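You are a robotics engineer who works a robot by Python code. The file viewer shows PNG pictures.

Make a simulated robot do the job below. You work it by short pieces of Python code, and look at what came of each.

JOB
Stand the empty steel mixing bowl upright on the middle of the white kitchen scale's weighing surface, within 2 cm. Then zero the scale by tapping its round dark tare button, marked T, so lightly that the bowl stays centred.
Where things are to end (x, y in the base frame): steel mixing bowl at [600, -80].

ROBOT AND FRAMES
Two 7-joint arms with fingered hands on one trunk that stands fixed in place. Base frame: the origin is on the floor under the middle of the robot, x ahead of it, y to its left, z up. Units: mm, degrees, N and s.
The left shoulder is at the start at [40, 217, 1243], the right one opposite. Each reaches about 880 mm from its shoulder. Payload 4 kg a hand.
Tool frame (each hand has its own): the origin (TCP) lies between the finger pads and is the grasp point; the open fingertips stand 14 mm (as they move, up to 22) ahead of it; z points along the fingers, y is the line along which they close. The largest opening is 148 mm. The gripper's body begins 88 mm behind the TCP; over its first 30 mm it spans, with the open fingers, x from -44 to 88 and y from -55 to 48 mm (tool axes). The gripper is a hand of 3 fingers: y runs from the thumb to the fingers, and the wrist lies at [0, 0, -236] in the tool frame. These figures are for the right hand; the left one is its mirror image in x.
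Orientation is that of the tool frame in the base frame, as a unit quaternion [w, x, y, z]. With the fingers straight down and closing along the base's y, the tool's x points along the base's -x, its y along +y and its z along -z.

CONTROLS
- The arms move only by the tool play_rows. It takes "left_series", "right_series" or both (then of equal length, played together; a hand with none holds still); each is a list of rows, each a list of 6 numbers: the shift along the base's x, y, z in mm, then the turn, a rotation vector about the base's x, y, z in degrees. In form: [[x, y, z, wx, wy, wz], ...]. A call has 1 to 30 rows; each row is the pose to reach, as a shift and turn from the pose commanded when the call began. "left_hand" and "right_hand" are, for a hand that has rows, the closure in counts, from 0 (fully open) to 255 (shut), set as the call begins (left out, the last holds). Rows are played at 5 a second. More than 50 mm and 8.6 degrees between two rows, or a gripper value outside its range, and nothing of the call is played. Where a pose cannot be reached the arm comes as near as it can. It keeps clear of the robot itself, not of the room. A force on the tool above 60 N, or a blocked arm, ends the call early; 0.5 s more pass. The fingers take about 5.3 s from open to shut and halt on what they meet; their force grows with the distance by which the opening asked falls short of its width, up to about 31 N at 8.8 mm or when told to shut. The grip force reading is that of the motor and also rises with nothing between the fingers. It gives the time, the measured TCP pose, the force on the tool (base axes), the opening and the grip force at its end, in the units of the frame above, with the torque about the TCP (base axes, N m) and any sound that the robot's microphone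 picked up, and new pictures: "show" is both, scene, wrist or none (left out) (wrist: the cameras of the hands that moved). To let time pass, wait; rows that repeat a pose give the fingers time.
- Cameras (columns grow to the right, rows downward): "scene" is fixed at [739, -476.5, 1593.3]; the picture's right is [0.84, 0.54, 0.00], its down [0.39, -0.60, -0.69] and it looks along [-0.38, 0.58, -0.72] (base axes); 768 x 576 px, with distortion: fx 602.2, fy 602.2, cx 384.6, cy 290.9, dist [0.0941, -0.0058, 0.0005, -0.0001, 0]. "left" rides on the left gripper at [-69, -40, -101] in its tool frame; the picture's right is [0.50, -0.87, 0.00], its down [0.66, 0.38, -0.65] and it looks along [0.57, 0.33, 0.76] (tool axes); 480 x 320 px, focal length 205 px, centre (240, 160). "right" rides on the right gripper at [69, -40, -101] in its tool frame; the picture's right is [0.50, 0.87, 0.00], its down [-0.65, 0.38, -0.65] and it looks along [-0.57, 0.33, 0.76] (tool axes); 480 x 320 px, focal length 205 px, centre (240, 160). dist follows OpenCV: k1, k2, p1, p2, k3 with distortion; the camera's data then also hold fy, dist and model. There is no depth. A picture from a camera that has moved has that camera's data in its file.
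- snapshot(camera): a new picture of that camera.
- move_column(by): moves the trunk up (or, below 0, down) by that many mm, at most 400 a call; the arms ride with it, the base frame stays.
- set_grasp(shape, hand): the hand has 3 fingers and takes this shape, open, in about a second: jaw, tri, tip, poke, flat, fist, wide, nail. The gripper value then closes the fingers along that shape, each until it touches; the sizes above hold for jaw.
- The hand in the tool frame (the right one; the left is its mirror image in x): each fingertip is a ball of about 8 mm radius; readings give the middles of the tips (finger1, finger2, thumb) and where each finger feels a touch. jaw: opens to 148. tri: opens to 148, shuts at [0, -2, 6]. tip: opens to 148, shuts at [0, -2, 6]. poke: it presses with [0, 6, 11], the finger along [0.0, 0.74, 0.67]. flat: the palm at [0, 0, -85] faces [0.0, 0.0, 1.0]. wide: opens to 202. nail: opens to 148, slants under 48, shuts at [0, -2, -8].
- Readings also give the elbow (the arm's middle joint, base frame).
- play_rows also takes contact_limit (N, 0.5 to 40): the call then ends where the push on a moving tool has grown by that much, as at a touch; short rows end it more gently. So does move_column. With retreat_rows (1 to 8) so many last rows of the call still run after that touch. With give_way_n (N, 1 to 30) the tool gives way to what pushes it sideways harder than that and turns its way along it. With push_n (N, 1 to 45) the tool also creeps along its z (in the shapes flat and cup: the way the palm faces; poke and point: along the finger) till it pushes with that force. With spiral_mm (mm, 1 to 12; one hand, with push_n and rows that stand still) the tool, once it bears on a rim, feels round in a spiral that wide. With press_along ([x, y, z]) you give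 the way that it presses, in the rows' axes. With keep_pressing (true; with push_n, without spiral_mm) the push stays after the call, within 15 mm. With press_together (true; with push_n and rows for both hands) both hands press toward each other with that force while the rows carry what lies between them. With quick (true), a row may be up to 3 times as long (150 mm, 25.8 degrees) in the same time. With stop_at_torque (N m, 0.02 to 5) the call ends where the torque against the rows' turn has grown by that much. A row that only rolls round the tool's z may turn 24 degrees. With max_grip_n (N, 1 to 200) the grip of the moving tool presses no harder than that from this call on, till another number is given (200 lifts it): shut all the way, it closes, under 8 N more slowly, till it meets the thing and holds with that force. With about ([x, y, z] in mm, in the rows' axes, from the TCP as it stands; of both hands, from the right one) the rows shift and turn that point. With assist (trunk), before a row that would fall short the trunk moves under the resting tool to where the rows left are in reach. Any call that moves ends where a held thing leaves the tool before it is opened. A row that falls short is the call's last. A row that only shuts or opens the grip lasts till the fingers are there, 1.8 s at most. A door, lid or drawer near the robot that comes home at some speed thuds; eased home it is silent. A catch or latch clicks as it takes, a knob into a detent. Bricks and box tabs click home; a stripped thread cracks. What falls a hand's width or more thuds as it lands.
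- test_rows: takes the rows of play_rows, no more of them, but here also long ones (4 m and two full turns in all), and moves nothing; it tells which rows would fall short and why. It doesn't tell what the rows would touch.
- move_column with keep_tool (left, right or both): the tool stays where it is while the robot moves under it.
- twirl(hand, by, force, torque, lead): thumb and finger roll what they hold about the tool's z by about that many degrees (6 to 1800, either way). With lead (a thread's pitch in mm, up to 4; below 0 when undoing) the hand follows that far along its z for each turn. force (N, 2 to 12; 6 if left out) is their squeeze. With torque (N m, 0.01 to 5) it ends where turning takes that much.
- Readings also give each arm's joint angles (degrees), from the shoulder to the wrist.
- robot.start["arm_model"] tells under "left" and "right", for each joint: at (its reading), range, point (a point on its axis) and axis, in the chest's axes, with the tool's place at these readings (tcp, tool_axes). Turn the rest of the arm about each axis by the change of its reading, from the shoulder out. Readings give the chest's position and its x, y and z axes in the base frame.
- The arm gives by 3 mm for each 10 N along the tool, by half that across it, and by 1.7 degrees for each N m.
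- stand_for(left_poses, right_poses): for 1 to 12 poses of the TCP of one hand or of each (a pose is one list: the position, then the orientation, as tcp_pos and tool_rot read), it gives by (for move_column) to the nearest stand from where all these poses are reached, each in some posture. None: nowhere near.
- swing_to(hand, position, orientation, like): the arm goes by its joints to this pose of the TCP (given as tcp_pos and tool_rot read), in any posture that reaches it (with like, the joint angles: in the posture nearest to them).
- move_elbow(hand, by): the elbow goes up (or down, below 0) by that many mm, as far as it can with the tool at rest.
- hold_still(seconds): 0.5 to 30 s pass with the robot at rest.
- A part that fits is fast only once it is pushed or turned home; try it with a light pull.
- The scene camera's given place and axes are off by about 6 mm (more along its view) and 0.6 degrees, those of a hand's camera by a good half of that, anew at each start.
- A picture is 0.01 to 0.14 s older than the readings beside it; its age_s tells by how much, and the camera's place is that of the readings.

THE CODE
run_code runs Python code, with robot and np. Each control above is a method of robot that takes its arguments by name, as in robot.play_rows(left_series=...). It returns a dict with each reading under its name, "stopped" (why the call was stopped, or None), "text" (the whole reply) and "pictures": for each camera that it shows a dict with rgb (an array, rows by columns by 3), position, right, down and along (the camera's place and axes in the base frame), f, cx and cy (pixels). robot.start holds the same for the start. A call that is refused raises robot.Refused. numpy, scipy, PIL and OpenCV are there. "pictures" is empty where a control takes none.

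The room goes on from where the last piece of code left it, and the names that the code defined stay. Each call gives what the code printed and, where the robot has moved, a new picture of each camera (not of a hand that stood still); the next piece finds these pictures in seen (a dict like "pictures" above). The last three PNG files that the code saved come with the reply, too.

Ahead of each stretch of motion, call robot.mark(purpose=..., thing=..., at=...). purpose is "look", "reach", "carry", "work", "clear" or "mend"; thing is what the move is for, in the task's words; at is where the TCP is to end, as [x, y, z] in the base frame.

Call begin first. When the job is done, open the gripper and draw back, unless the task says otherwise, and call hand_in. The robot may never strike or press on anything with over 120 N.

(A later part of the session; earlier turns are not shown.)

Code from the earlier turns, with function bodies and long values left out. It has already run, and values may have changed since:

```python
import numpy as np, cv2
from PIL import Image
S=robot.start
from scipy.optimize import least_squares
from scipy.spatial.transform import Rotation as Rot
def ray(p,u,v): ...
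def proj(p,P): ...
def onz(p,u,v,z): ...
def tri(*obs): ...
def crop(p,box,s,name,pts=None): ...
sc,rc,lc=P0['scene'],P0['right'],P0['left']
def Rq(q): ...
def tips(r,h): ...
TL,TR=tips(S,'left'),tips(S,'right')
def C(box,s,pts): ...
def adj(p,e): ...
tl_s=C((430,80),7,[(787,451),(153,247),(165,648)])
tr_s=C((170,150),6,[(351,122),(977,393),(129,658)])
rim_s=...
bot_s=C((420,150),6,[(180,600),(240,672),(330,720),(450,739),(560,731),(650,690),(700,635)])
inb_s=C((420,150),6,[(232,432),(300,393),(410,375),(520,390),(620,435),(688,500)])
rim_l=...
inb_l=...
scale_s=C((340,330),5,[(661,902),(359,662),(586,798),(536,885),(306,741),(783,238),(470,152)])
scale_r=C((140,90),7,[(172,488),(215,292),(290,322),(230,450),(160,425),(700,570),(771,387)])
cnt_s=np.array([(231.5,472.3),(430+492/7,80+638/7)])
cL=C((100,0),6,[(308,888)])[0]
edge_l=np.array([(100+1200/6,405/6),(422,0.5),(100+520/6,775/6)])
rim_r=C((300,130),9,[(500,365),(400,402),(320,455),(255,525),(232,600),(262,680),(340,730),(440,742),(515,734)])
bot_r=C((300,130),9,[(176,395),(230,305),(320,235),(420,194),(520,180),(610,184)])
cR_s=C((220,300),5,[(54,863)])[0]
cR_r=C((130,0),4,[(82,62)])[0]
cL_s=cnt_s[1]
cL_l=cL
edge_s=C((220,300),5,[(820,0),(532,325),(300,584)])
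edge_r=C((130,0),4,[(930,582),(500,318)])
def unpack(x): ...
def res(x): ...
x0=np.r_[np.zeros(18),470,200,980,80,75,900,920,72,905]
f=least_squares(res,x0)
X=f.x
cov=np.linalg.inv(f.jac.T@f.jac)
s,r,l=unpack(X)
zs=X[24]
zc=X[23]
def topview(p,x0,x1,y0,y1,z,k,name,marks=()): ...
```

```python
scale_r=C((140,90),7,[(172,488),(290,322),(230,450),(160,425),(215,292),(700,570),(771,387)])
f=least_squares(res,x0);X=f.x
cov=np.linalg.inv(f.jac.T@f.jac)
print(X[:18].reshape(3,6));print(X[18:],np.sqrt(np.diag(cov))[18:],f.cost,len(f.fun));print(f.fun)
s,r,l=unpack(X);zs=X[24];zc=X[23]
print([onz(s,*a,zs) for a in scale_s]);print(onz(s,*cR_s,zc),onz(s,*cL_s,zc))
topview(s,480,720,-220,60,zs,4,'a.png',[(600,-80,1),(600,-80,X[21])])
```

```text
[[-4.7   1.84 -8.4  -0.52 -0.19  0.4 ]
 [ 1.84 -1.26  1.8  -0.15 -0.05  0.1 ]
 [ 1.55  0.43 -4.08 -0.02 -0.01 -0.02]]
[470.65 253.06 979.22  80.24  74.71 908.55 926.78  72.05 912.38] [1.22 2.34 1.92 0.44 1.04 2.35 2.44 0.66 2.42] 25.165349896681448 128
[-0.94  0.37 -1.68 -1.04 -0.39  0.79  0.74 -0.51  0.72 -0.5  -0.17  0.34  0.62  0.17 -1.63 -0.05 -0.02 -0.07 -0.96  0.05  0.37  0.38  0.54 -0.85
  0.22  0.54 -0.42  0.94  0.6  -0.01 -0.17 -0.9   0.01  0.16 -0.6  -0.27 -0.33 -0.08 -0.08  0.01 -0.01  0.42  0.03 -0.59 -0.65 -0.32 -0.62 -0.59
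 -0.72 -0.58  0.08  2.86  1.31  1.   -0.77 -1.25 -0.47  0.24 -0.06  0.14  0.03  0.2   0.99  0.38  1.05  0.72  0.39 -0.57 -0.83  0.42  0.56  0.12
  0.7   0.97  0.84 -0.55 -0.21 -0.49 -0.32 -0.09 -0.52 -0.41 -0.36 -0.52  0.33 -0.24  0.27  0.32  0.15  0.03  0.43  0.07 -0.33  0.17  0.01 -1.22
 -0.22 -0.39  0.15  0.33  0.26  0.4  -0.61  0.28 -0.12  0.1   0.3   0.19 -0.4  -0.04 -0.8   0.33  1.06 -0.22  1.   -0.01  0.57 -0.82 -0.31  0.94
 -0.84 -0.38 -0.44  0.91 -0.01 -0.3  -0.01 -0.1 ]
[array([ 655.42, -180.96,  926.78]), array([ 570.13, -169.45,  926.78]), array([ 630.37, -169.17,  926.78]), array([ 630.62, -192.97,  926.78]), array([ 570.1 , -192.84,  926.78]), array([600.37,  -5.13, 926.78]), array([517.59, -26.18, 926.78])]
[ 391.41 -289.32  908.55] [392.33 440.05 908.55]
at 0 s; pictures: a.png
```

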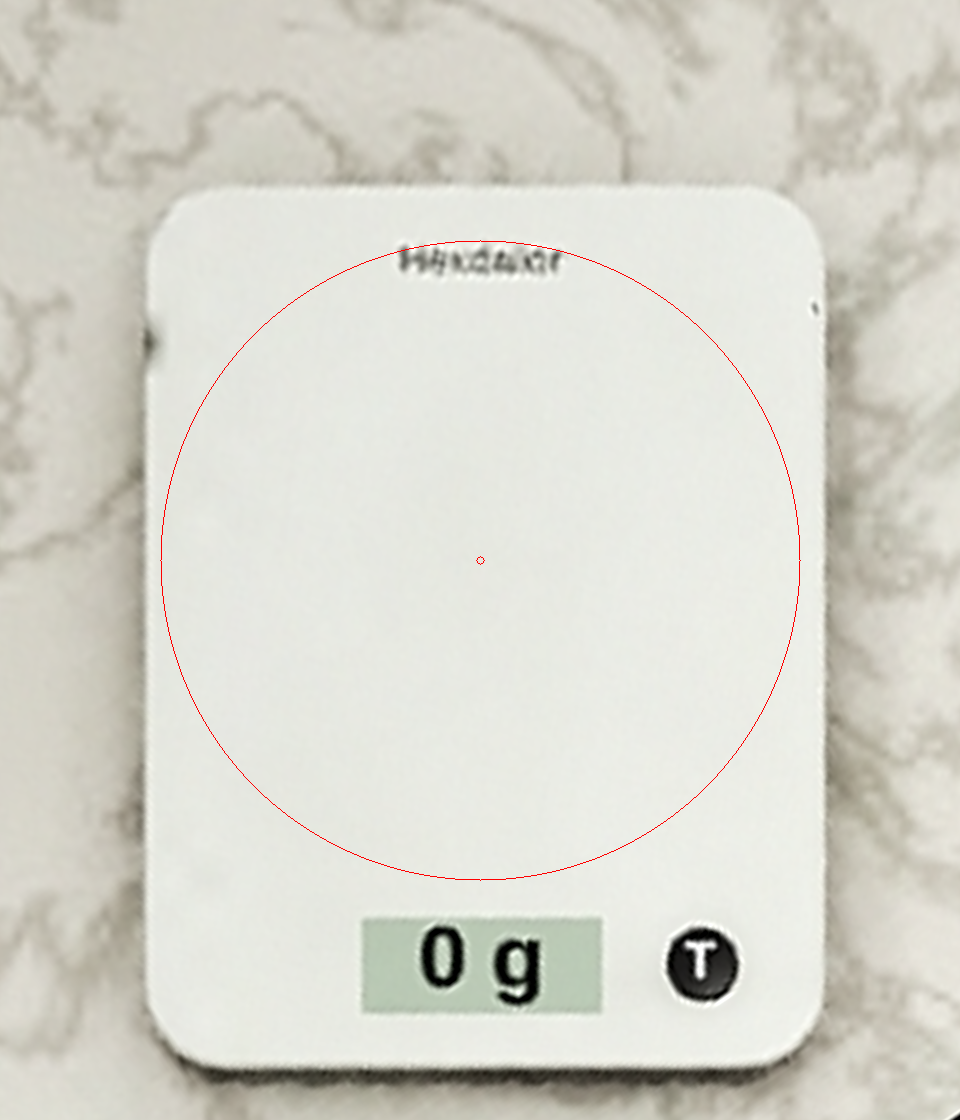

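```python
B=X[18:20].copy();ZR=X[20];ZC=zc;ZS=zs;ES=X[0:6].copy();ER=X[6:12].copy();EL=X[12:18].copy()
# finger joints of left finger1 / right finger2, in the finger's plane
def inplane(p,uv,tcp,rad,off):
    n=np.cross(rad,[0,0,1.]);o,d=ray(p,*uv);n=n*np.sign((o-tcp)@n)
    P=o+d*((tcp+n*off-o)@n)/(d@n);return np.array([(P-tcp)@rad,tcp[2]-P[2]])
rad=np.array([.866,.5,0])
for uv,off in zip(C((430,80),7,[(757,224),(787,372),(787,451)]),(11,10,0)): print(inplane(s,uv,np.array(S['left_tcp_pos']),rad,off))
for uv,off in zip(C((170,150),6,[(846,157),(935,321),(977,393)]),(11,10,0)): print(inplane(s,uv,np.array(S['right_tcp_pos']),rad,off))
L0=np.array(S['left_tcp_pos'])
for yaw in (0,-30,30,-60):
    rows=[list(np.array(p)-L0)+[0,0,w] for p,w in(([*B,1030],0),([*B,970],0),([*B,1040],0),([540,90,1040],yaw/2),([600,-79,1030],yaw),([600,-79,987],yaw))]
    print(yaw,robot.test_rows(left_series=rows)['text'])
print('mug',onz(s,710,555,1000))
```

```text
[ 66.02 -49.53]
[ 77.92 -17.61]
[83.7   6.36]
[ 66.98 -50.55]
[ 78.4  -18.02]
[82.6   5.07]
0 every row is in reach
left fingertips at the last pose, as now bent (base frame): [[669.0, -39.0, 983.0], [527.0, -39.0, 983.0], [598.0, -162.0, 983.0]]
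-30 every row is in reach
left fingertips at the last pose, as now bent (base frame): [[680.0, -80.0, 983.0], [557.0, -9.0, 983.0], [557.0, -151.0, 983.0]]
30 every row is in reach
left fingertips at the last pose, as now bent (base frame): [[639.0, -9.0, 983.0], [516.0, -80.0, 983.0], [639.0, -151.0, 983.0]]
-60 every row is in reach
left fingertips at the last pose, as now bent (base frame): [[669.0, -121.0, 983.0], [598.0, 2.0, 983.0], [527.0, -121.0, 983.0]]
mug [ 861.83 -127.53 1000.  ]
at 0 s; pictures: scene
```

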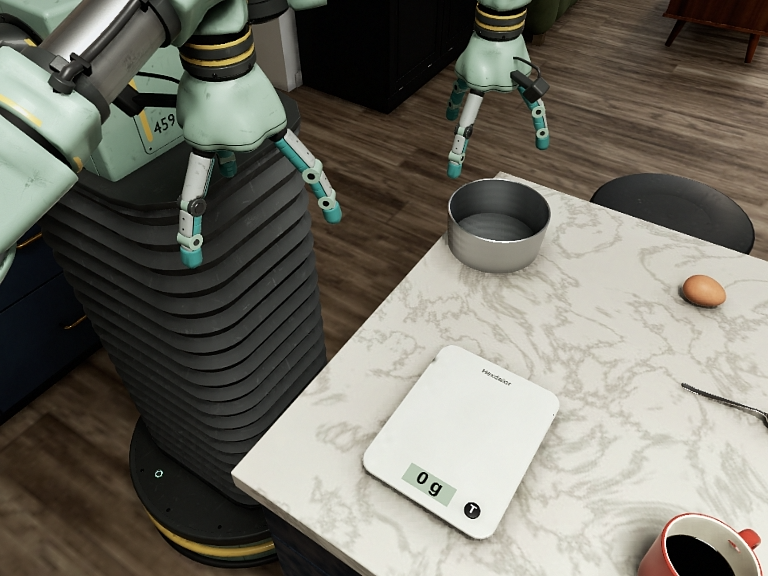

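```python
for p in ([606,-84,987],[612,-90,987],[600,-79,1060]):
    print(p,robot.test_rows(left_series=[list(np.array(p)-L0)+[0,0,0]])['text'])
def ease(n): 
    t=np.arange(1,n+1)/n; return t*t*(3-2*t)
def line(d,n,w=(0,0,0)): return [[float(v) for v in np.r_[d,w]*a] for a in ease(n)]
cmdL=L0.copy()
tgt=np.array([B[0],B[1],1005.])
robot.mark(purpose='reach',thing='steel mixing bowl',at=[float(B[0]),float(B[1]),968.])
r1=robot.set_grasp(shape='wide',hand='left')
print(r1['text'])
r1=robot.play_rows(left_series=line(tgt-cmdL,6),show='both');cmdL=tgt
print(r1['text'])
```

```text
[606, -84, 987] every row is in reach
left fingertips at the last pose, as now bent (base frame): [[675.0, -44.0, 983.0], [533.0, -44.0, 983.0], [604.0, -167.0, 983.0]]
[612, -90, 987] every row is in reach
left fingertips at the last pose, as now bent (base frame): [[681.0, -50.0, 983.0], [539.0, -50.0, 983.0], [610.0, -173.0, 983.0]]
[600, -79, 1060] every row is in reach
left fingertips at the last pose, as now bent (base frame): [[669.0, -39.0, 1056.0], [527.0, -39.0, 1056.0], [598.0, -162.0, 1056.0]]
t: 0.9
left_tcp_pos: [440.7, 222.0, 1110.3]
left_tool_rot: [-0.001, -0.001, 1.0, -0.001]
left_contact_force: [-0.7, 0.3, -0.2]
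left_torque: [0.01, 0.02, -0.01]
left_grip_width: 201.9
left_grasp_force: 0.2
left_shape: wide
left_fingertips: [[-94.9, 54.7, -11.4], [94.7, 54.9, -11.3], [-0.6, -108.9, -12.9]]
left_joint angles: [100.1, 47.0, -83.2, 113.6, -121.4, 124.5, -65.4]
left_elbow: [306.4, 466.3, 1292.1]
right_tcp_pos: [353.8, -144.9, 1195.6]
right_tool_rot: [-0.001, 0.0, 1.0, 0.0]
right_contact_force: [0.4, 0.0, -0.8]
right_torque: [0.0, 0.0, 0.04]
right_grip_width: 147.9
right_grasp_force: 0.0
right_shape: jaw
right_fingertips: [[70.6, 40.8, 6.7], [-71.7, 40.0, 5.8], [0.6, -82.7, 6.4]]
right_joint angles: [104.6, 35.5, -67.4, 122.5, -115.6, 139.3, 130.6]
right_elbow: [343.1, -404.8, 1332.8]
trunk travel left (down, up): [-413.0, 93.0]
chest position: [4.5, 0.4, 1241.2]
chest axes: [[1.0, -0.0001, -0.0043], [0.0001, 1.0, -0.0004], [0.0043, 0.0004, 1.0]]
t: 3.3
left_tcp_pos: [469.3, 252.3, 1007.8]
left_tool_rot: [-0.001, -0.001, 1.0, -0.001]
left_contact_force: [0.1, -0.2, 0.6]
left_torque: [0.0, -0.02, 0.03]
left_grip_width: 201.6
left_grasp_force: 0.0
left_shape: wide
left_fingertips: [[-94.8, 55.4, -12.1], [94.8, 54.8, -12.1], [0.0, -108.8, -13.6]]
left_joint angles: [88.4, 49.8, -87.1, 109.6, -127.1, 112.0, -66.8]
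left_elbow: [298.5, 475.5, 1236.6]
right_tcp_pos: [353.9, -144.7, 1195.5]
right_tool_rot: [-0.001, 0.0, 1.0, -0.001]
right_contact_force: [-0.3, -0.5, -0.1]
right_torque: [-0.04, 0.03, -0.01]
right_grip_width: 147.9
right_grasp_force: 0.0
right_shape: jaw
right_fingertips: [[70.6, 40.8, 6.7], [-71.7, 40.0, 5.8], [0.6, -82.7, 6.4]]
right_joint angles: [104.6, 35.5, -67.4, 122.5, -115.6, 139.3, 130.6]
right_elbow: [343.1, -404.8, 1332.8]
left joints allow a turn about the tool's z of: [110.0, -260.0]
trunk travel left (down, up): [-413.0, 93.0]
chest position: [4.6, 0.6, 1241.2]
chest axes: [[1.0, 0.0, -0.0044], [0.0, 1.0, -0.0005], [0.0044, 0.0005, 1.0]]
at 3 s; pictures: scene, left
```

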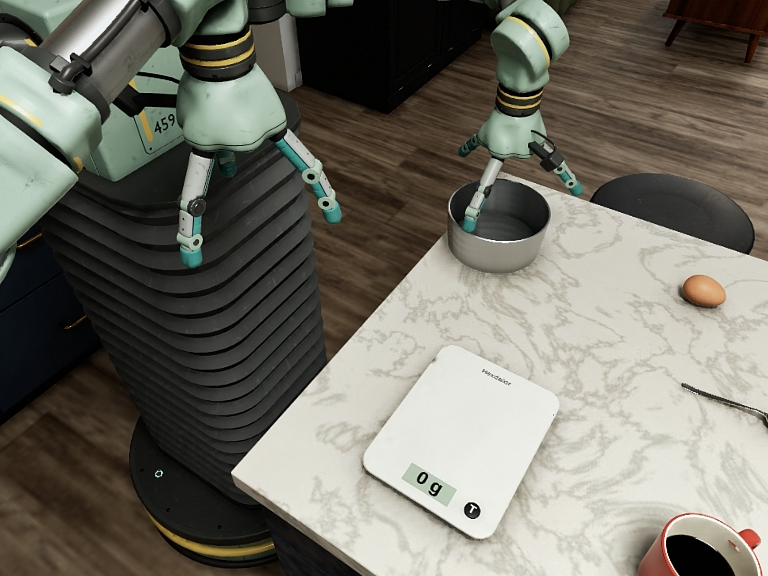

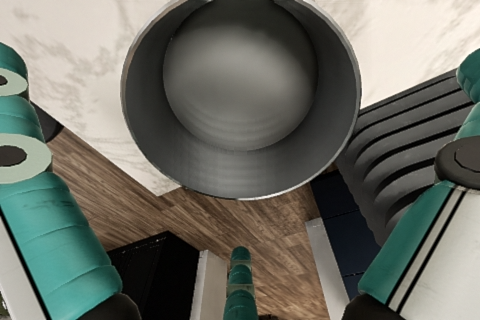

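```python
l1=seen['left'];s1=seen['scene']
th=np.radians(np.arange(0,360,10))
def ring(c,rad,z): return np.stack([c[0]+rad*np.cos(th),c[1]+rad*np.sin(th),np.full(len(th),z)],1)
crop(l1,(100,0,380,220),4,'a.png',np.r_[proj(adj(l1,EL),ring(B,X[21],ZR)),proj(adj(l1,EL),ring(B,X[25],X[26]))])
crop(s1,(440,100,600,280),6,'b.png',proj(adj(s1,ES),tips(r1,'left')))
print(l1['position'])
```

```text
[ 539.6  213.2 1107.3]
at 3 s; pictures: a.png, b.png
```

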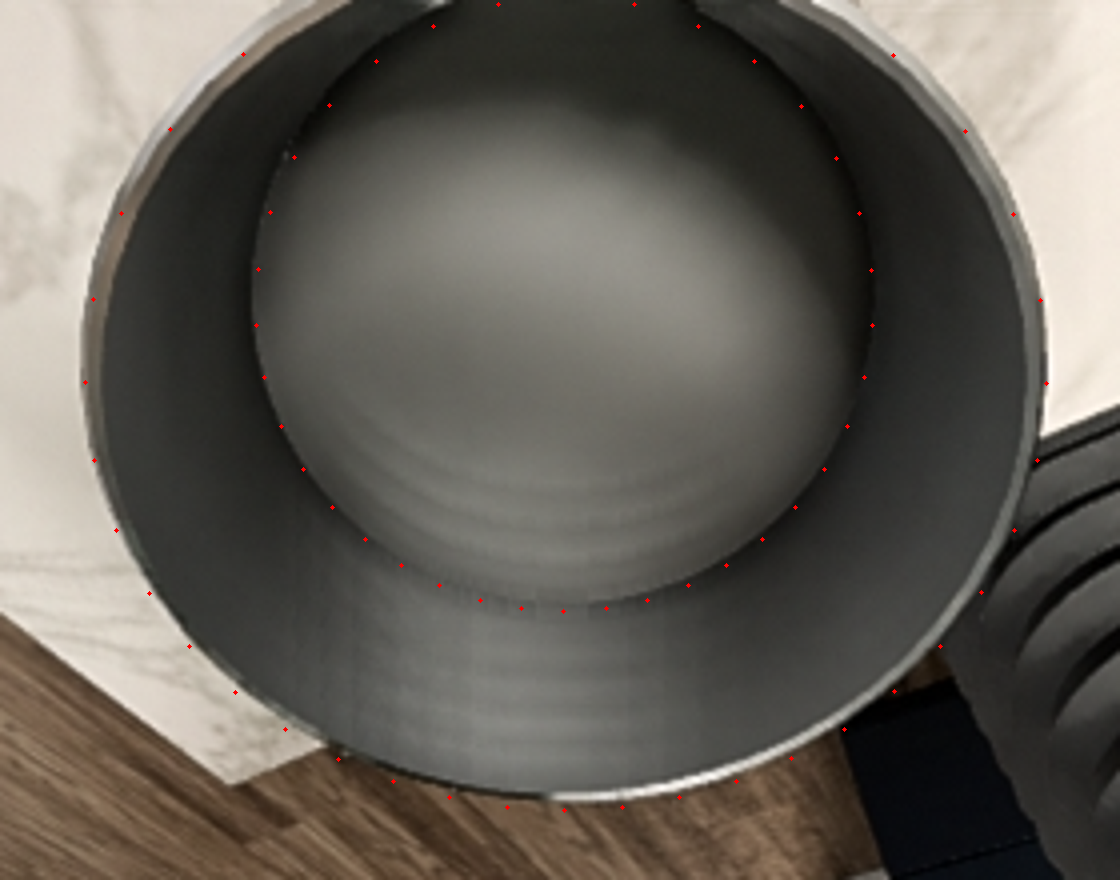

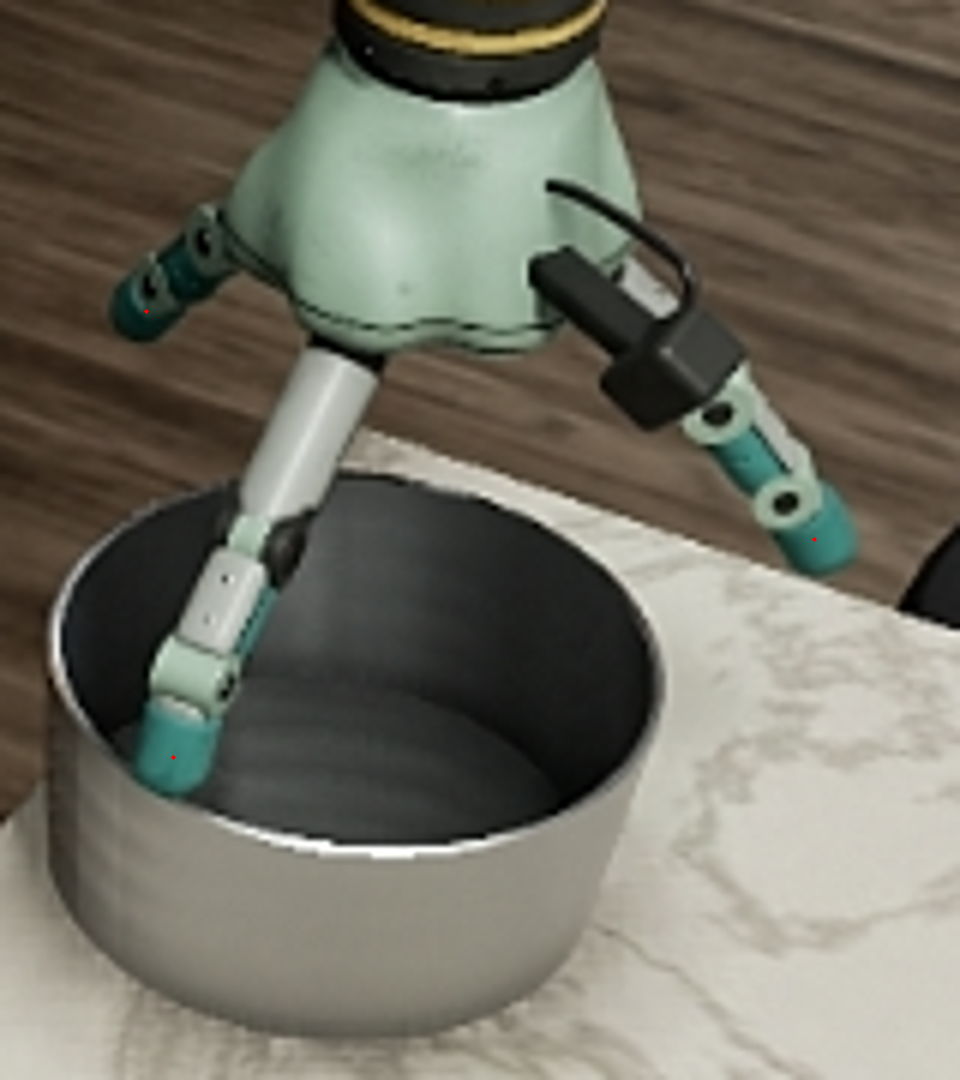

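```python
def brief(r,h):
    print('t',r['t'],'stopped',r['stopped'])
    for ln in r['text'].split('\n'):
        o='right' if h=='left' else 'left'
        if not ln.startswith((o+'_','chest','trunk','t:')): print('  ',ln)
tgt=np.array([471.3,252.8,965.])
robot.mark(purpose='reach',thing='steel mixing bowl',at=tgt.tolist())
r2=robot.play_rows(left_series=line(tgt-cmdL,4),left_hand=15);cmdL=tgt
brief(r2,'left')
if r2['stopped'] is None and abs(r2['left_contact_force'][2])<3:
    r3=robot.play_rows(left_series=[[0]*6],left_hand=255,max_grip_n=15)
    brief(r3,'left')
```

```text
t 4.6 stopped None
   left_tcp_pos: [470.3, 251.9, 967.6]
   left_tool_rot: [-0.001, -0.001, 1.0, 0.0]
   left_contact_force: [0.3, 1.4, 0.3]
   left_torque: [0.02, 0.02, -0.01]
   left_grip_width: 188.8
   left_grasp_force: 0.1
   left_shape: wide
   left_fingertips: [[-88.1, 50.5, -6.9], [88.2, 51.2, -7.2], [0.5, -102.8, -9.4]]
   left_joint angles: [83.6, 49.5, -87.9, 108.9, -129.3, 107.5, -64.8]
   left_elbow: [299.0, 476.7, 1217.1]
   left joints allow a turn about the tool's z of: [110.0, -260.0]
t 6.5 stopped None
   left_tcp_pos: [470.3, 252.3, 968.1]
   left_tool_rot: [-0.001, -0.001, 1.0, 0.0]
   left_contact_force: [0.3, 0.2, 2.1]
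   left_mean force: [0.24, 0.38, 0.61]
   left_torque: [0.08, -0.01, 0.0]
   left_grip_width: 160.7
   left_grasp_force: 15.0
   left_shape: wide
   left_fingertips: [[-73.3, 42.0, 4.3], [75.7, 43.1, 2.2], [-0.4, -84.0, 4.0]]
   left_touch: [[-67.8, 37.9, -12.0], [69.3, 39.9, -12.3], [-1.0, -78.3, -12.0]]
   left_joint angles: [83.6, 49.5, -87.9, 108.9, -129.3, 107.6, -64.8]
   left_elbow: [301.9, 476.3, 1214.7]
   left joints allow a turn about the tool's z of: [110.0, -260.0]
at 7 s; pictures: scene, left
```

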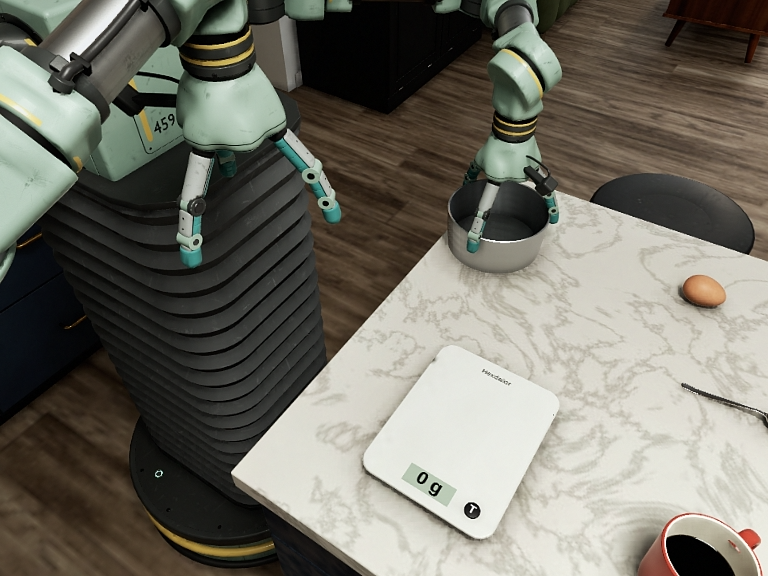

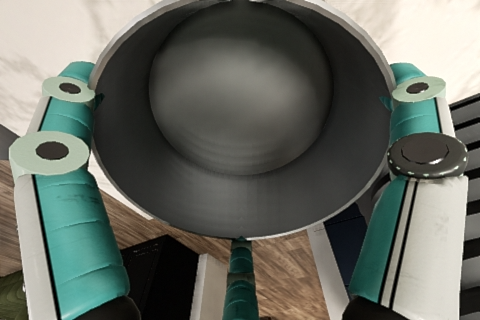

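```python
lg=seen['left']
tgt=cmdL+[0,0,50]
robot.mark(purpose='carry',thing='steel mixing bowl',at=[601.,-79.,987.])
r4=robot.play_rows(left_series=line(tgt-cmdL,5));cmdL=tgt
brief(r4,'left')
```

```text
t 8.0 stopped None
   left_tcp_pos: [469.7, 251.9, 1017.3]
   left_tool_rot: [-0.001, -0.001, 1.0, -0.001]
   left_contact_force: [0.7, 0.8, -1.4]
   left_torque: [0.02, 0.01, -0.01]
   left_grip_width: 157.2
   left_grasp_force: 14.7
   left_shape: wide
   left_fingertips: [[-73.3, 42.0, 4.3], [75.9, 43.1, 3.4], [0.6, -84.9, 4.4]]
   left_touch: [[-67.5, 38.8, -11.8], [68.7, 39.6, -12.9], [-1.3, -77.4, -11.5]]
   left_joint angles: [89.9, 49.8, -87.4, 109.5, -126.3, 112.8, -67.1]
   left_elbow: [298.7, 478.3, 1244.7]
   left joints allow a turn about the tool's z of: [110.0, -260.0]
at 8 s; pictures: scene, left
```

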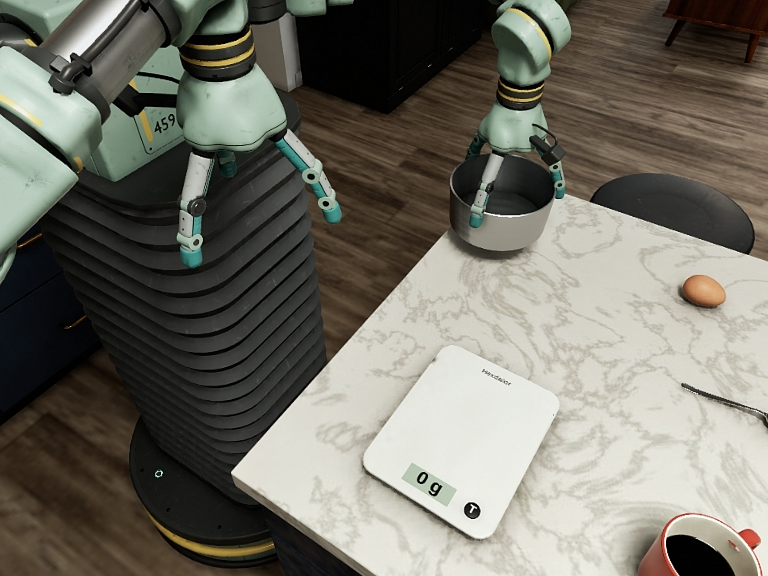

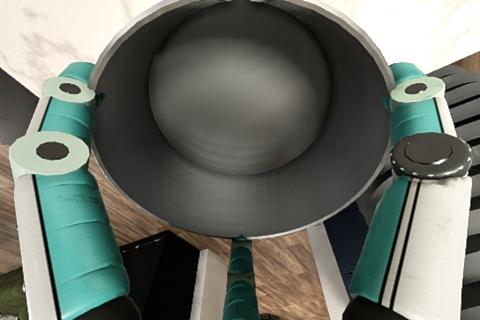

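```python
tgt=np.array([602.5,-78.5,996.])
n=15;e=ease(n);t=np.arange(1,n+1)/n
d=tgt-cmdL
rows=[[float(d[0]*a),float(d[1]*a),float(14*np.sin(np.pi*b)+d[2]*b**3),0,0,0] for a,b in zip(e,t)]
tt=robot.test_rows(left_series=rows)['text'];print(tt)
if tt.startswith('every row is in reach'):
    robot.mark(purpose='carry',thing='steel mixing bowl',at=[601.,-79.,987.])
    r5=robot.play_rows(left_series=rows);cmdL=tgt
    brief(r5,'left')
```

```text
every row is in reach
left fingertips at the last pose, as now bent (base frame): [[674.0, -37.0, 994.0], [525.0, -36.0, 995.0], [601.0, -164.0, 994.0]]
t 12.3 stopped None
   left_tcp_pos: [601.2, -79.5, 996.5]
   left_tool_rot: [-0.001, -0.001, 1.0, 0.0]
   left_contact_force: [0.1, 0.4, -1.5]
   left_torque: [-0.02, -0.02, 0.0]
   left_grip_width: 157.2
   left_grasp_force: 15.1
   left_shape: wide
   left_fingertips: [[-73.7, 42.3, 4.2], [74.5, 43.1, 3.0], [0.8, -84.0, 4.3]]
   left_touch: [[-68.5, 38.8, -12.4], [68.7, 41.6, -11.6], [-1.0, -78.3, -11.2]]
   left_joint angles: [89.7, -11.7, -90.6, 37.7, -124.6, 108.4, -75.3]
   left_elbow: [394.9, 111.9, 1238.0]
   left joints allow a turn about the tool's z of: [90.0, -260.0]
at 12 s; pictures: scene, left
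```

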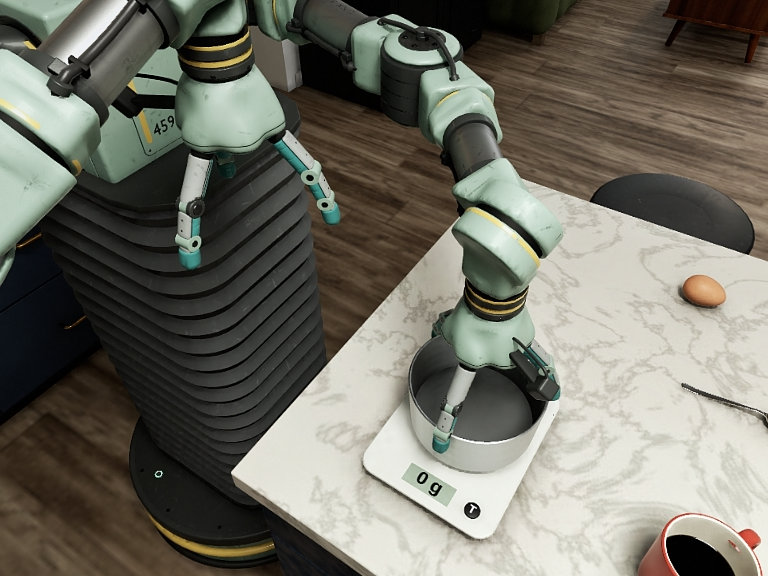

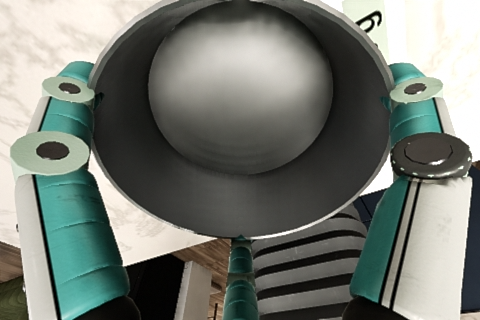

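```python
s5=seen['scene'];l5=seen['left']
robot.mark(purpose='carry',thing='steel mixing bowl',at=[601.,-79.,986.])
rows=[[0,0,-z,0,0,0] for z in (3,6,8,9.5,11,12.5,14,15.5,17)]
r6=robot.play_rows(left_series=rows,contact_limit=3,show='scene')
brief(r6,'left')
s6=r6['pictures']['scene'];p=np.array(r6['left_tcp_pos'])
crop(s6,(350,300,580,550),4,'a.png',np.r_[proj(adj(s6,ES),tips(r6,'left')),proj(adj(s6,ES),ring(p[:2]+[-1,0],80.3,p[2]+12))])
```

```text
t 14.6 stopped stopped in row 9 (left hand): the force on the tool changed by as much as was asked; the commanded pose now lies on the row's line, as far along as the tool got
   left_tcp_pos: [601.7, -79.4, 986.6]
   left_tool_rot: [-0.001, -0.001, 1.0, 0.0]
   left_contact_force: [0.0, -0.1, -1.0]
   left_torque: [-0.04, 0.02, 0.02]
   left_grip_width: 157.2
   left_grasp_force: 15.3
   left_shape: wide
   left_fingertips: [[-73.7, 42.3, 4.2], [74.5, 43.1, 3.0], [0.8, -84.0, 4.3]]
   left_touch: [[-68.5, 39.0, -12.8], [68.9, 40.7, -11.9], [-1.1, -77.9, -12.2]]
   left_joint angles: [88.6, -11.6, -90.8, 37.7, -124.7, 107.3, -74.8]
   left_elbow: [392.1, 113.5, 1232.5]
   left joints allow a turn about the tool's z of: [100.0, -260.0]
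   stopped in row 9 (left hand): the force on the tool changed by as much as was asked; the commanded pose now lies on the row's line, as far along as the tool got
at 15 s; pictures: scene, left, a.png
```

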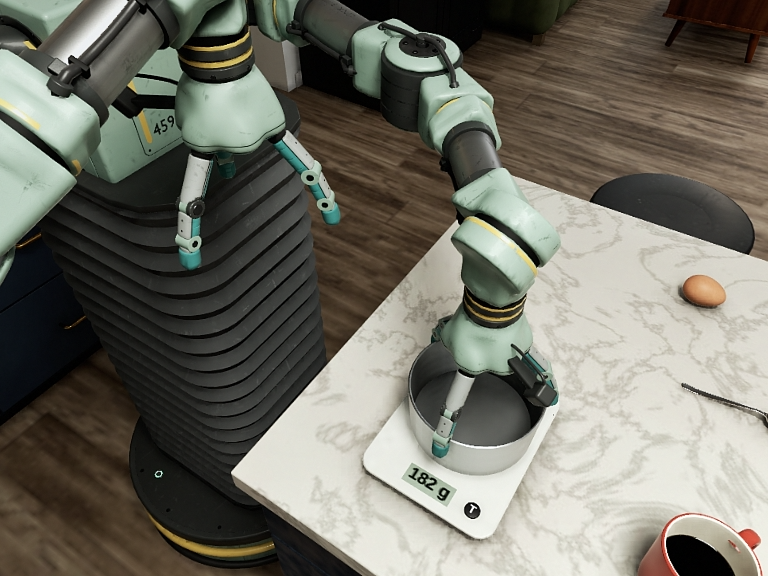

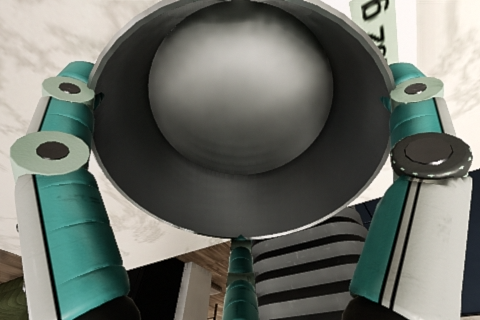

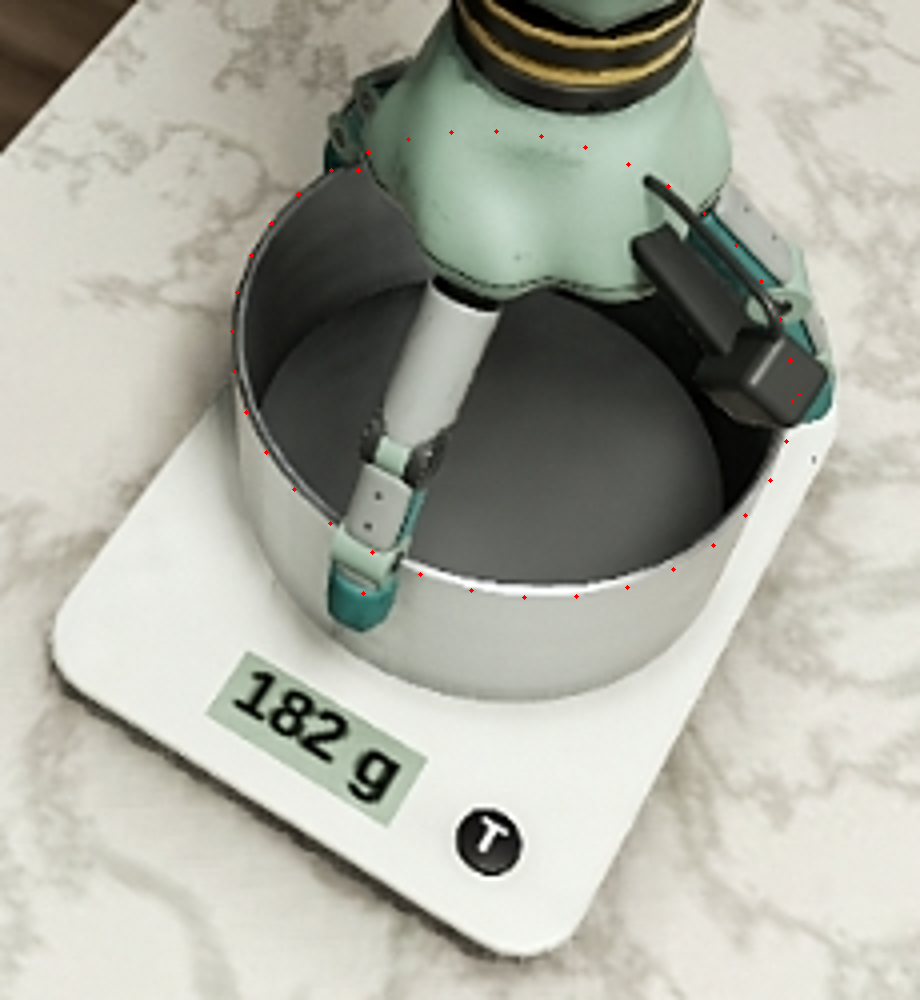

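```python
pL=np.array(r6['left_tcp_pos']);tgt=np.array([500.,170.,1085.])
robot.mark(purpose='clear',thing='steel mixing bowl',at=tgt.tolist())
r7=robot.play_rows(left_series=[[0]*6],left_hand=5)
brief(r7,'left')
if r7['left_grip_width']>185:
    d=tgt-pL;n=12;t=np.arange(1,n+1)/n
    sm=lambda u:(lambda c:c*c*(3-2*c))(np.clip(u,0,1))
    rows=[[float(d[0]*sm((b-.22)/.78)),float(d[1]*sm((b-.22)/.78)),float(d[2]*sm(b/.6)),0,0,0] for b in t]
    print(np.array(rows)[:,:3])
    r8=robot.play_rows(left_series=rows);brief(r8,'left')
    robot.mark(purpose='reach',thing='tare button',at=[655.,-181.,941.])
    r9=robot.set_grasp(shape='poke',hand='right');brief(r9,'right')
```

```text
t 15.9 stopped None
   left_tcp_pos: [601.9, -79.3, 987.0]
   left_tool_rot: [-0.001, -0.001, 1.0, 0.0]
   left_contact_force: [-0.7, 0.2, 0.7]
   left_mean force: [-0.34, -0.19, -0.71]
   left_torque: [-0.01, 0.02, -0.01]
   left_grip_width: 199.2
   left_grasp_force: 0.1
   left_shape: wide
   left_fingertips: [[-94.0, 53.4, -10.6], [93.0, 54.3, -10.0], [0.1, -106.9, -12.4]]
   left_joint angles: [88.6, -11.7, -90.8, 37.6, -124.7, 107.3, -74.8]
   left_elbow: [392.5, 112.3, 1232.2]
   left joints allow a turn about the tool's z of: [100.0, -260.0]
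[[  -0.      0.      5.17]
 [  -0.      0.     18.56]
 [  -0.44    1.08   37.01]
 [  -5.82   14.27   57.37]
 [ -16.14   39.57   76.45]
 [ -29.91   73.34   91.11]
 [ -45.64  111.93   98.18]
 [ -61.85  151.69   98.4 ]
 [ -77.05  188.96   98.4 ]
 [ -89.75  220.11   98.4 ]
 [ -98.47  241.47   98.4 ]
 [-101.7   249.4    98.4 ]]
t 19.5 stopped None
   left_tcp_pos: [498.4, 169.9, 1083.8]
   left_tool_rot: [-0.001, -0.001, 1.0, 0.0]
   left_contact_force: [-0.6, 0.5, 0.1]
   left_torque: [0.0, 0.01, -0.01]
   left_grip_width: 199.1
   left_grasp_force: 0.0
   left_shape: wide
   left_fingertips: [[-94.0, 53.4, -10.6], [93.0, 54.3, -10.0], [0.1, -106.9, -12.4]]
   left_joint angles: [98.6, 36.1, -88.0, 100.4, -121.5, 117.7, -64.7]
   left_elbow: [347.9, 407.7, 1291.3]
   left joints allow a turn about the tool's z of: [110.0, -260.0]
t 21.1 stopped None
   right_tcp_pos: [354.3, -145.1, 1197.4]
   right_tool_rot: [-0.001, 0.0, 1.0, 0.0]
   right_contact_force: [0.0, 0.2, -0.4]
   right_torque: [0.02, -0.01, 0.01]
   right_grip_width: 0.0
   right_grasp_force: 0.1
   right_shape: poke
   right_fingertips: [[14.2, 7.5, -30.5], [-13.9, 8.0, -29.8], [-0.4, 5.1, 5.2]]
   right_joint angles: [104.6, 35.5, -67.3, 122.5, -115.6, 139.3, 130.6]
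   right_elbow: [342.9, -406.5, 1334.5]
at 21 s; pictures: scene, right, left
```

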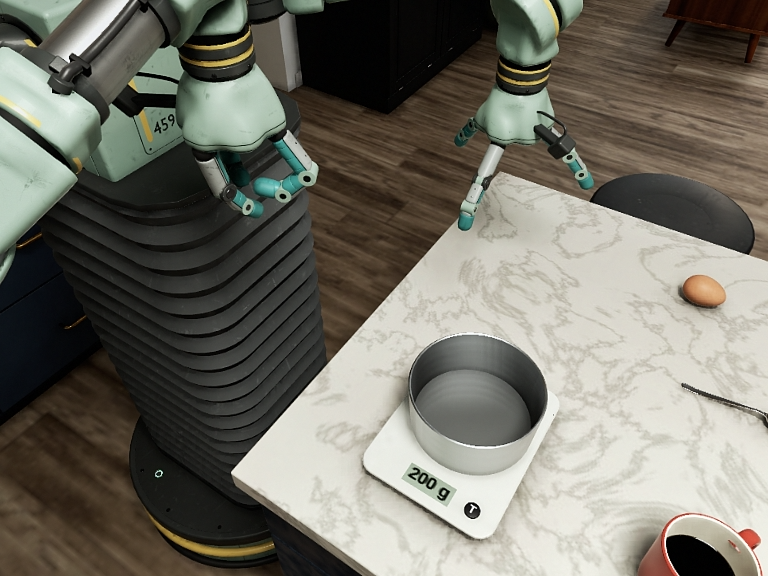

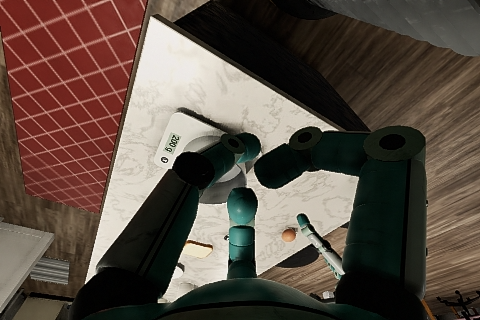

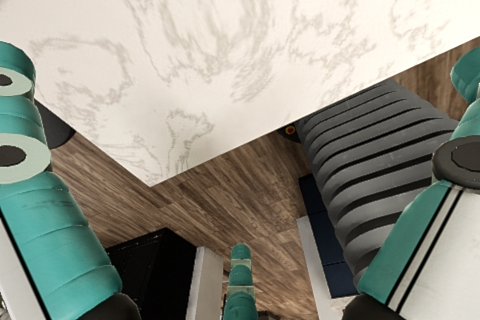

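```python
s9=adj(seen['scene'],ES)
BC=np.array([600.7,-79.3])
crop(s9,(350,300,580,550),4,'a.png',np.r_[proj(s9,ring(BC,80.3,998.6)),proj(s9,ring(BC,74.7,927.3))])
crop(s9,(170,120,350,240),6,'b.png',proj(s9,tips(r9,'right')))
BT=np.array([655.4,-181.,927.5]);TIP=np.array([-0.2,5.1,5.2])
def seg(a,b,r,n=8): return [np.r_[np.array(a)+(np.array(b)-a)*u,r] for u in np.linspace(0,1,n)]
H=seg([0,-36,-100],[0,-37,-37],12)+seg([0,-37,-37],[0,-13,-11],12)
for sx in(1,-1):
    u=np.array([.866*sx,.5,0]);f_=lambda r,z:u*r+[0,0,z]
    H+=seg(f_(36,-100),f_(67,-50),13)+seg(f_(67,-50),f_(39,-30),13)+seg(f_(39,-30),f_(16,-30),10)
H+=[np.array([72,-42,-108,24.]),np.array([0,0,-130,50.])];H=np.array(H)
R0=Rq(r9['right_tool_rot'])
def clear(W):
    P=BT+[0,0,8]+(W*R0).apply(H[:,:3]-TIP)
    dr=np.linalg.norm(P[:,:2]-BC,axis=1)-80.3;dz=np.maximum(P[:,2]-999,0)
    return (np.hypot(np.maximum(dr,0),dz)-H[:,3]).min().round(1),(P[:,2]-H[:,3]-927).min().round(1),(BT+[0,0,8]+(W*R0).apply(np.array([0,0,-236])-TIP))
for yaw in(0,15,25):
    for tilt in(0,12,16,20):
        W=Rot.from_rotvec([np.radians(tilt),0,0])*Rot.from_rotvec([0,0,np.radians(yaw)])
        print(yaw,tilt,clear(W))
```

```text
0 0 (np.float64(-13.0), np.float64(12.7), array([ 655.68, -186.1 , 1176.7 ]))
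0 12 (np.float64(-7.8), np.float64(8.6), array([ 655.68, -236.14, 1170.37]))
0 16 (np.float64(-3.6), np.float64(7.1), array([ 655.68, -252.39, 1165.95]))
0 20 (np.float64(0.7), np.float64(5.5), array([ 655.68, -268.29, 1160.41]))
15 0 (np.float64(-3.6), np.float64(12.7), array([ 656.99, -185.85, 1176.7 ]))
15 12 (np.float64(8.2), np.float64(8.7), array([ 656.99, -235.9 , 1170.42]))
15 16 (np.float64(12.1), np.float64(7.2), array([ 656.99, -252.15, 1166.02]))
15 20 (np.float64(15.7), np.float64(5.7), array([ 656.99, -268.06, 1160.49]))
25 0 (np.float64(7.7), np.float64(12.7), array([ 657.81, -185.5 , 1176.7 ]))
25 12 (np.float64(17.9), np.float64(8.9), array([ 657.81, -235.55, 1170.49]))
25 16 (np.float64(20.7), np.float64(7.5), array([ 657.81, -251.81, 1166.12]))
25 20 (np.float64(23.0), np.float64(6.1), array([ 657.81, -267.73, 1160.61]))
at 21 s; pictures: a.png, b.png
```

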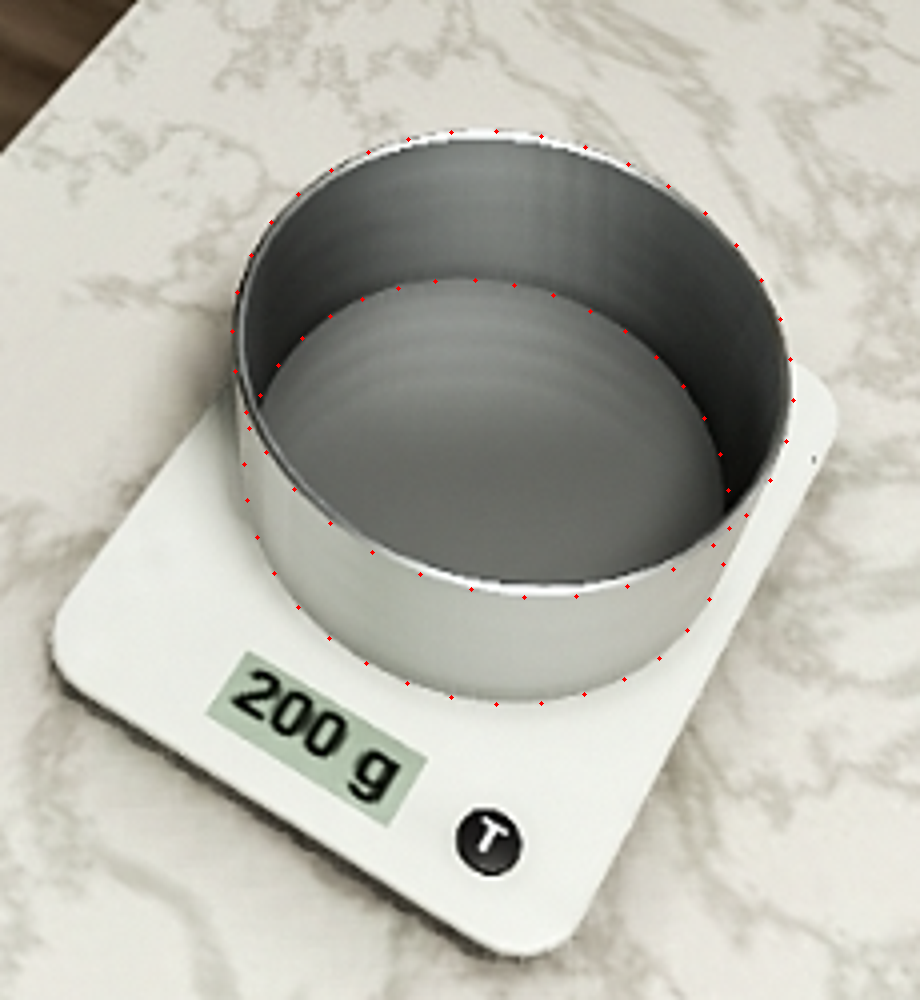

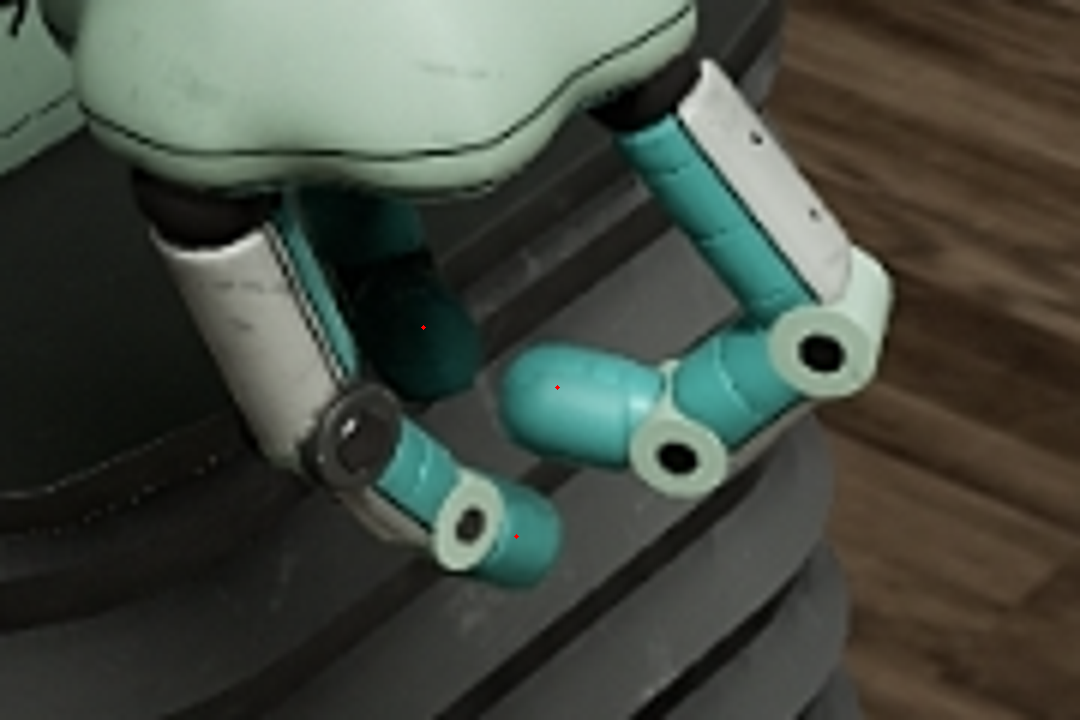

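```python
W=Rot.from_rotvec([np.radians(11),0,0])*Rot.from_rotvec([0,0,np.radians(28)]);print(clear(W))
RR=W*R0;pR=np.array(r9['right_tcp_pos']);cmdR=np.array(S['right_tcp_pos'])
press=BT+[0,0,8]-RR.apply(TIP);tgt=press+[0,0,20];d=tgt-cmdR;w=np.degrees(W.as_rotvec())
n=16;t=np.arange(1,n+1)/n
rows=np.array([np.r_[d[0]*sm(b/.85),d[1]*sm(b/.7)-14*np.sin(np.pi*b)**2,d[2]*sm((b-.1)/.9),w*sm(b/.75)] for b in t])
def clr(row):
    P=cmdR+row[:3]+(Rot.from_rotvec(np.radians(row[3:]))*R0).apply(np.r_[H[:,:3],[TIP]]);rad=np.r_[H[:,3],9]
    dr=np.linalg.norm(P[:,:2]-BC,axis=1)-80.3;dz=np.maximum(P[:,2]-999,0)
    return (np.hypot(np.maximum(dr,0),dz)-rad).min()
cl=np.array([clr(x) for x in rows]);st=np.linalg.norm(np.diff(np.r_[np.zeros((1,6)),rows],axis=0)[:,:3],axis=1)
print(cl,st,press)
tt=robot.test_rows(right_series=rows.tolist()+[(rows[-1]-[0,0,26,0,0,0]).tolist()])['text'];print(tt)
if tt.startswith('every row is in reach') and cl.min()>14 and st.max()<50:
    robot.mark(purpose='reach',thing='tare button',at=tgt.tolist())
    r10=robot.play_rows(right_series=rows.tolist());cmdR=tgt;brief(r10,'right');print(tips(r10,'right'))
```

```text
(np.float64(17.2), np.float64(9.3), array([ 658.04, -231.31, 1171.43]))
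[246.49 238.68 223.64 202.36 176.84 149.04 120.75  93.38  68.06  46.35  31.49  27.64  27.46  21.13  18.54  17.82] [ 4.91 13.72 21.72 28.88 34.48 38.39 40.57 41.06 39.92 37.2  33.01 27.47 20.75 14.35  9.26  3.3 ] [ 657.63 -186.5   939.73]
every row is in reach
right fingertips at the last pose, as now bent (base frame): [[640.0, -193.0, 965.0], [665.0, -180.0, 968.0], [654.0, -182.0, 932.0]]
t 25.5 stopped None
   right_tcp_pos: [656.4, -187.2, 962.1]
   right_tool_rot: [0.023, -0.24, 0.966, 0.093]
   right_contact_force: [-0.1, -0.2, -0.1]
   right_torque: [0.01, 0.01, 0.02]
   right_grip_width: 0.0
   right_grasp_force: 0.0
   right_shape: poke
   right_fingertips: [[16.1, 10.0, -33.3], [-16.2, 10.5, -31.9], [-0.1, -0.4, 6.2]]
   right_joint angles: [83.5, 22.3, -83.7, 48.8, -118.6, 100.9, 56.5]
   right_elbow: [387.6, -327.0, 1206.2]
   right joints allow a turn about the tool's z of: [120.0, -230.0]
[[ 637.5  -192.27  995.04]
 [ 665.81 -176.73  996.63]
 [ 656.67 -186.32  955.96]]
at 26 s; pictures: scene, right
```

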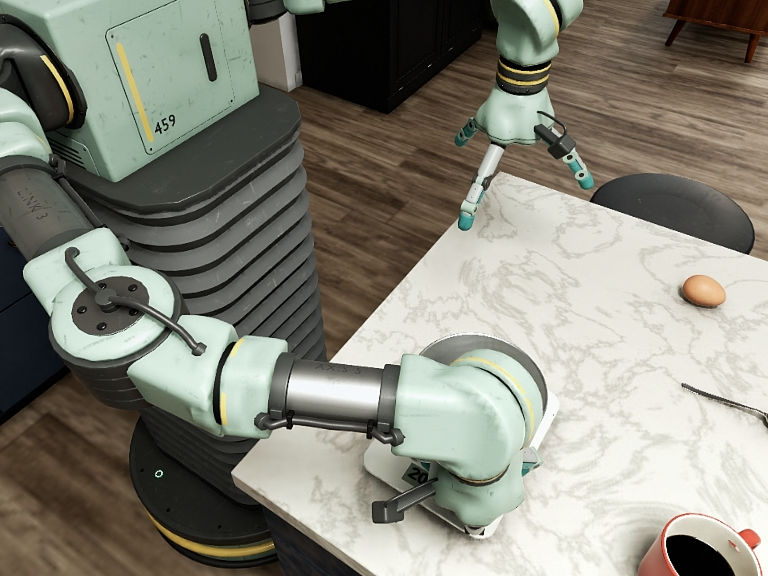

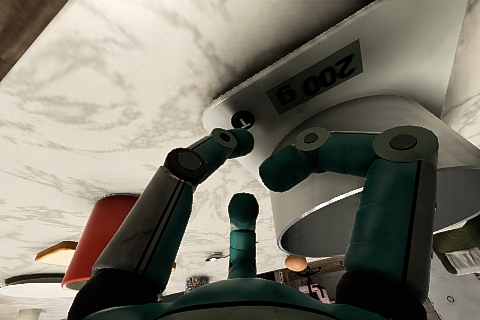

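```python
r10c=seen['right']
# carry the camera's mount error along with the tool
Rnow=Rq(r10['right_tool_rot'])*Rq(S['right_tool_rot']).inv()
e=np.r_[Rnow.apply(ER[:3]),Rnow.apply(ER[3:])];ra=adj(r10c,e)
q=dict(r10c);q['rgb']=np.clip((r10c['rgb']/255.)**.6*255,0,255).astype(np.uint8)
disp=[onz(s,*a,ZS) for a in scale_s[1:5]]
crop(q,(190,30,380,180),6,'a.png',np.r_[proj(ra,ring(BT,9,927.5)),proj(ra,disp),proj(ra,tips(r10,'right'))])
for c in (r10c,ra): print(onz(c,243,121,927.5))
```

```text
[ 654.44 -177.63  927.5 ]
[ 657.36 -177.14  927.5 ]
at 26 s; pictures: a.png
```

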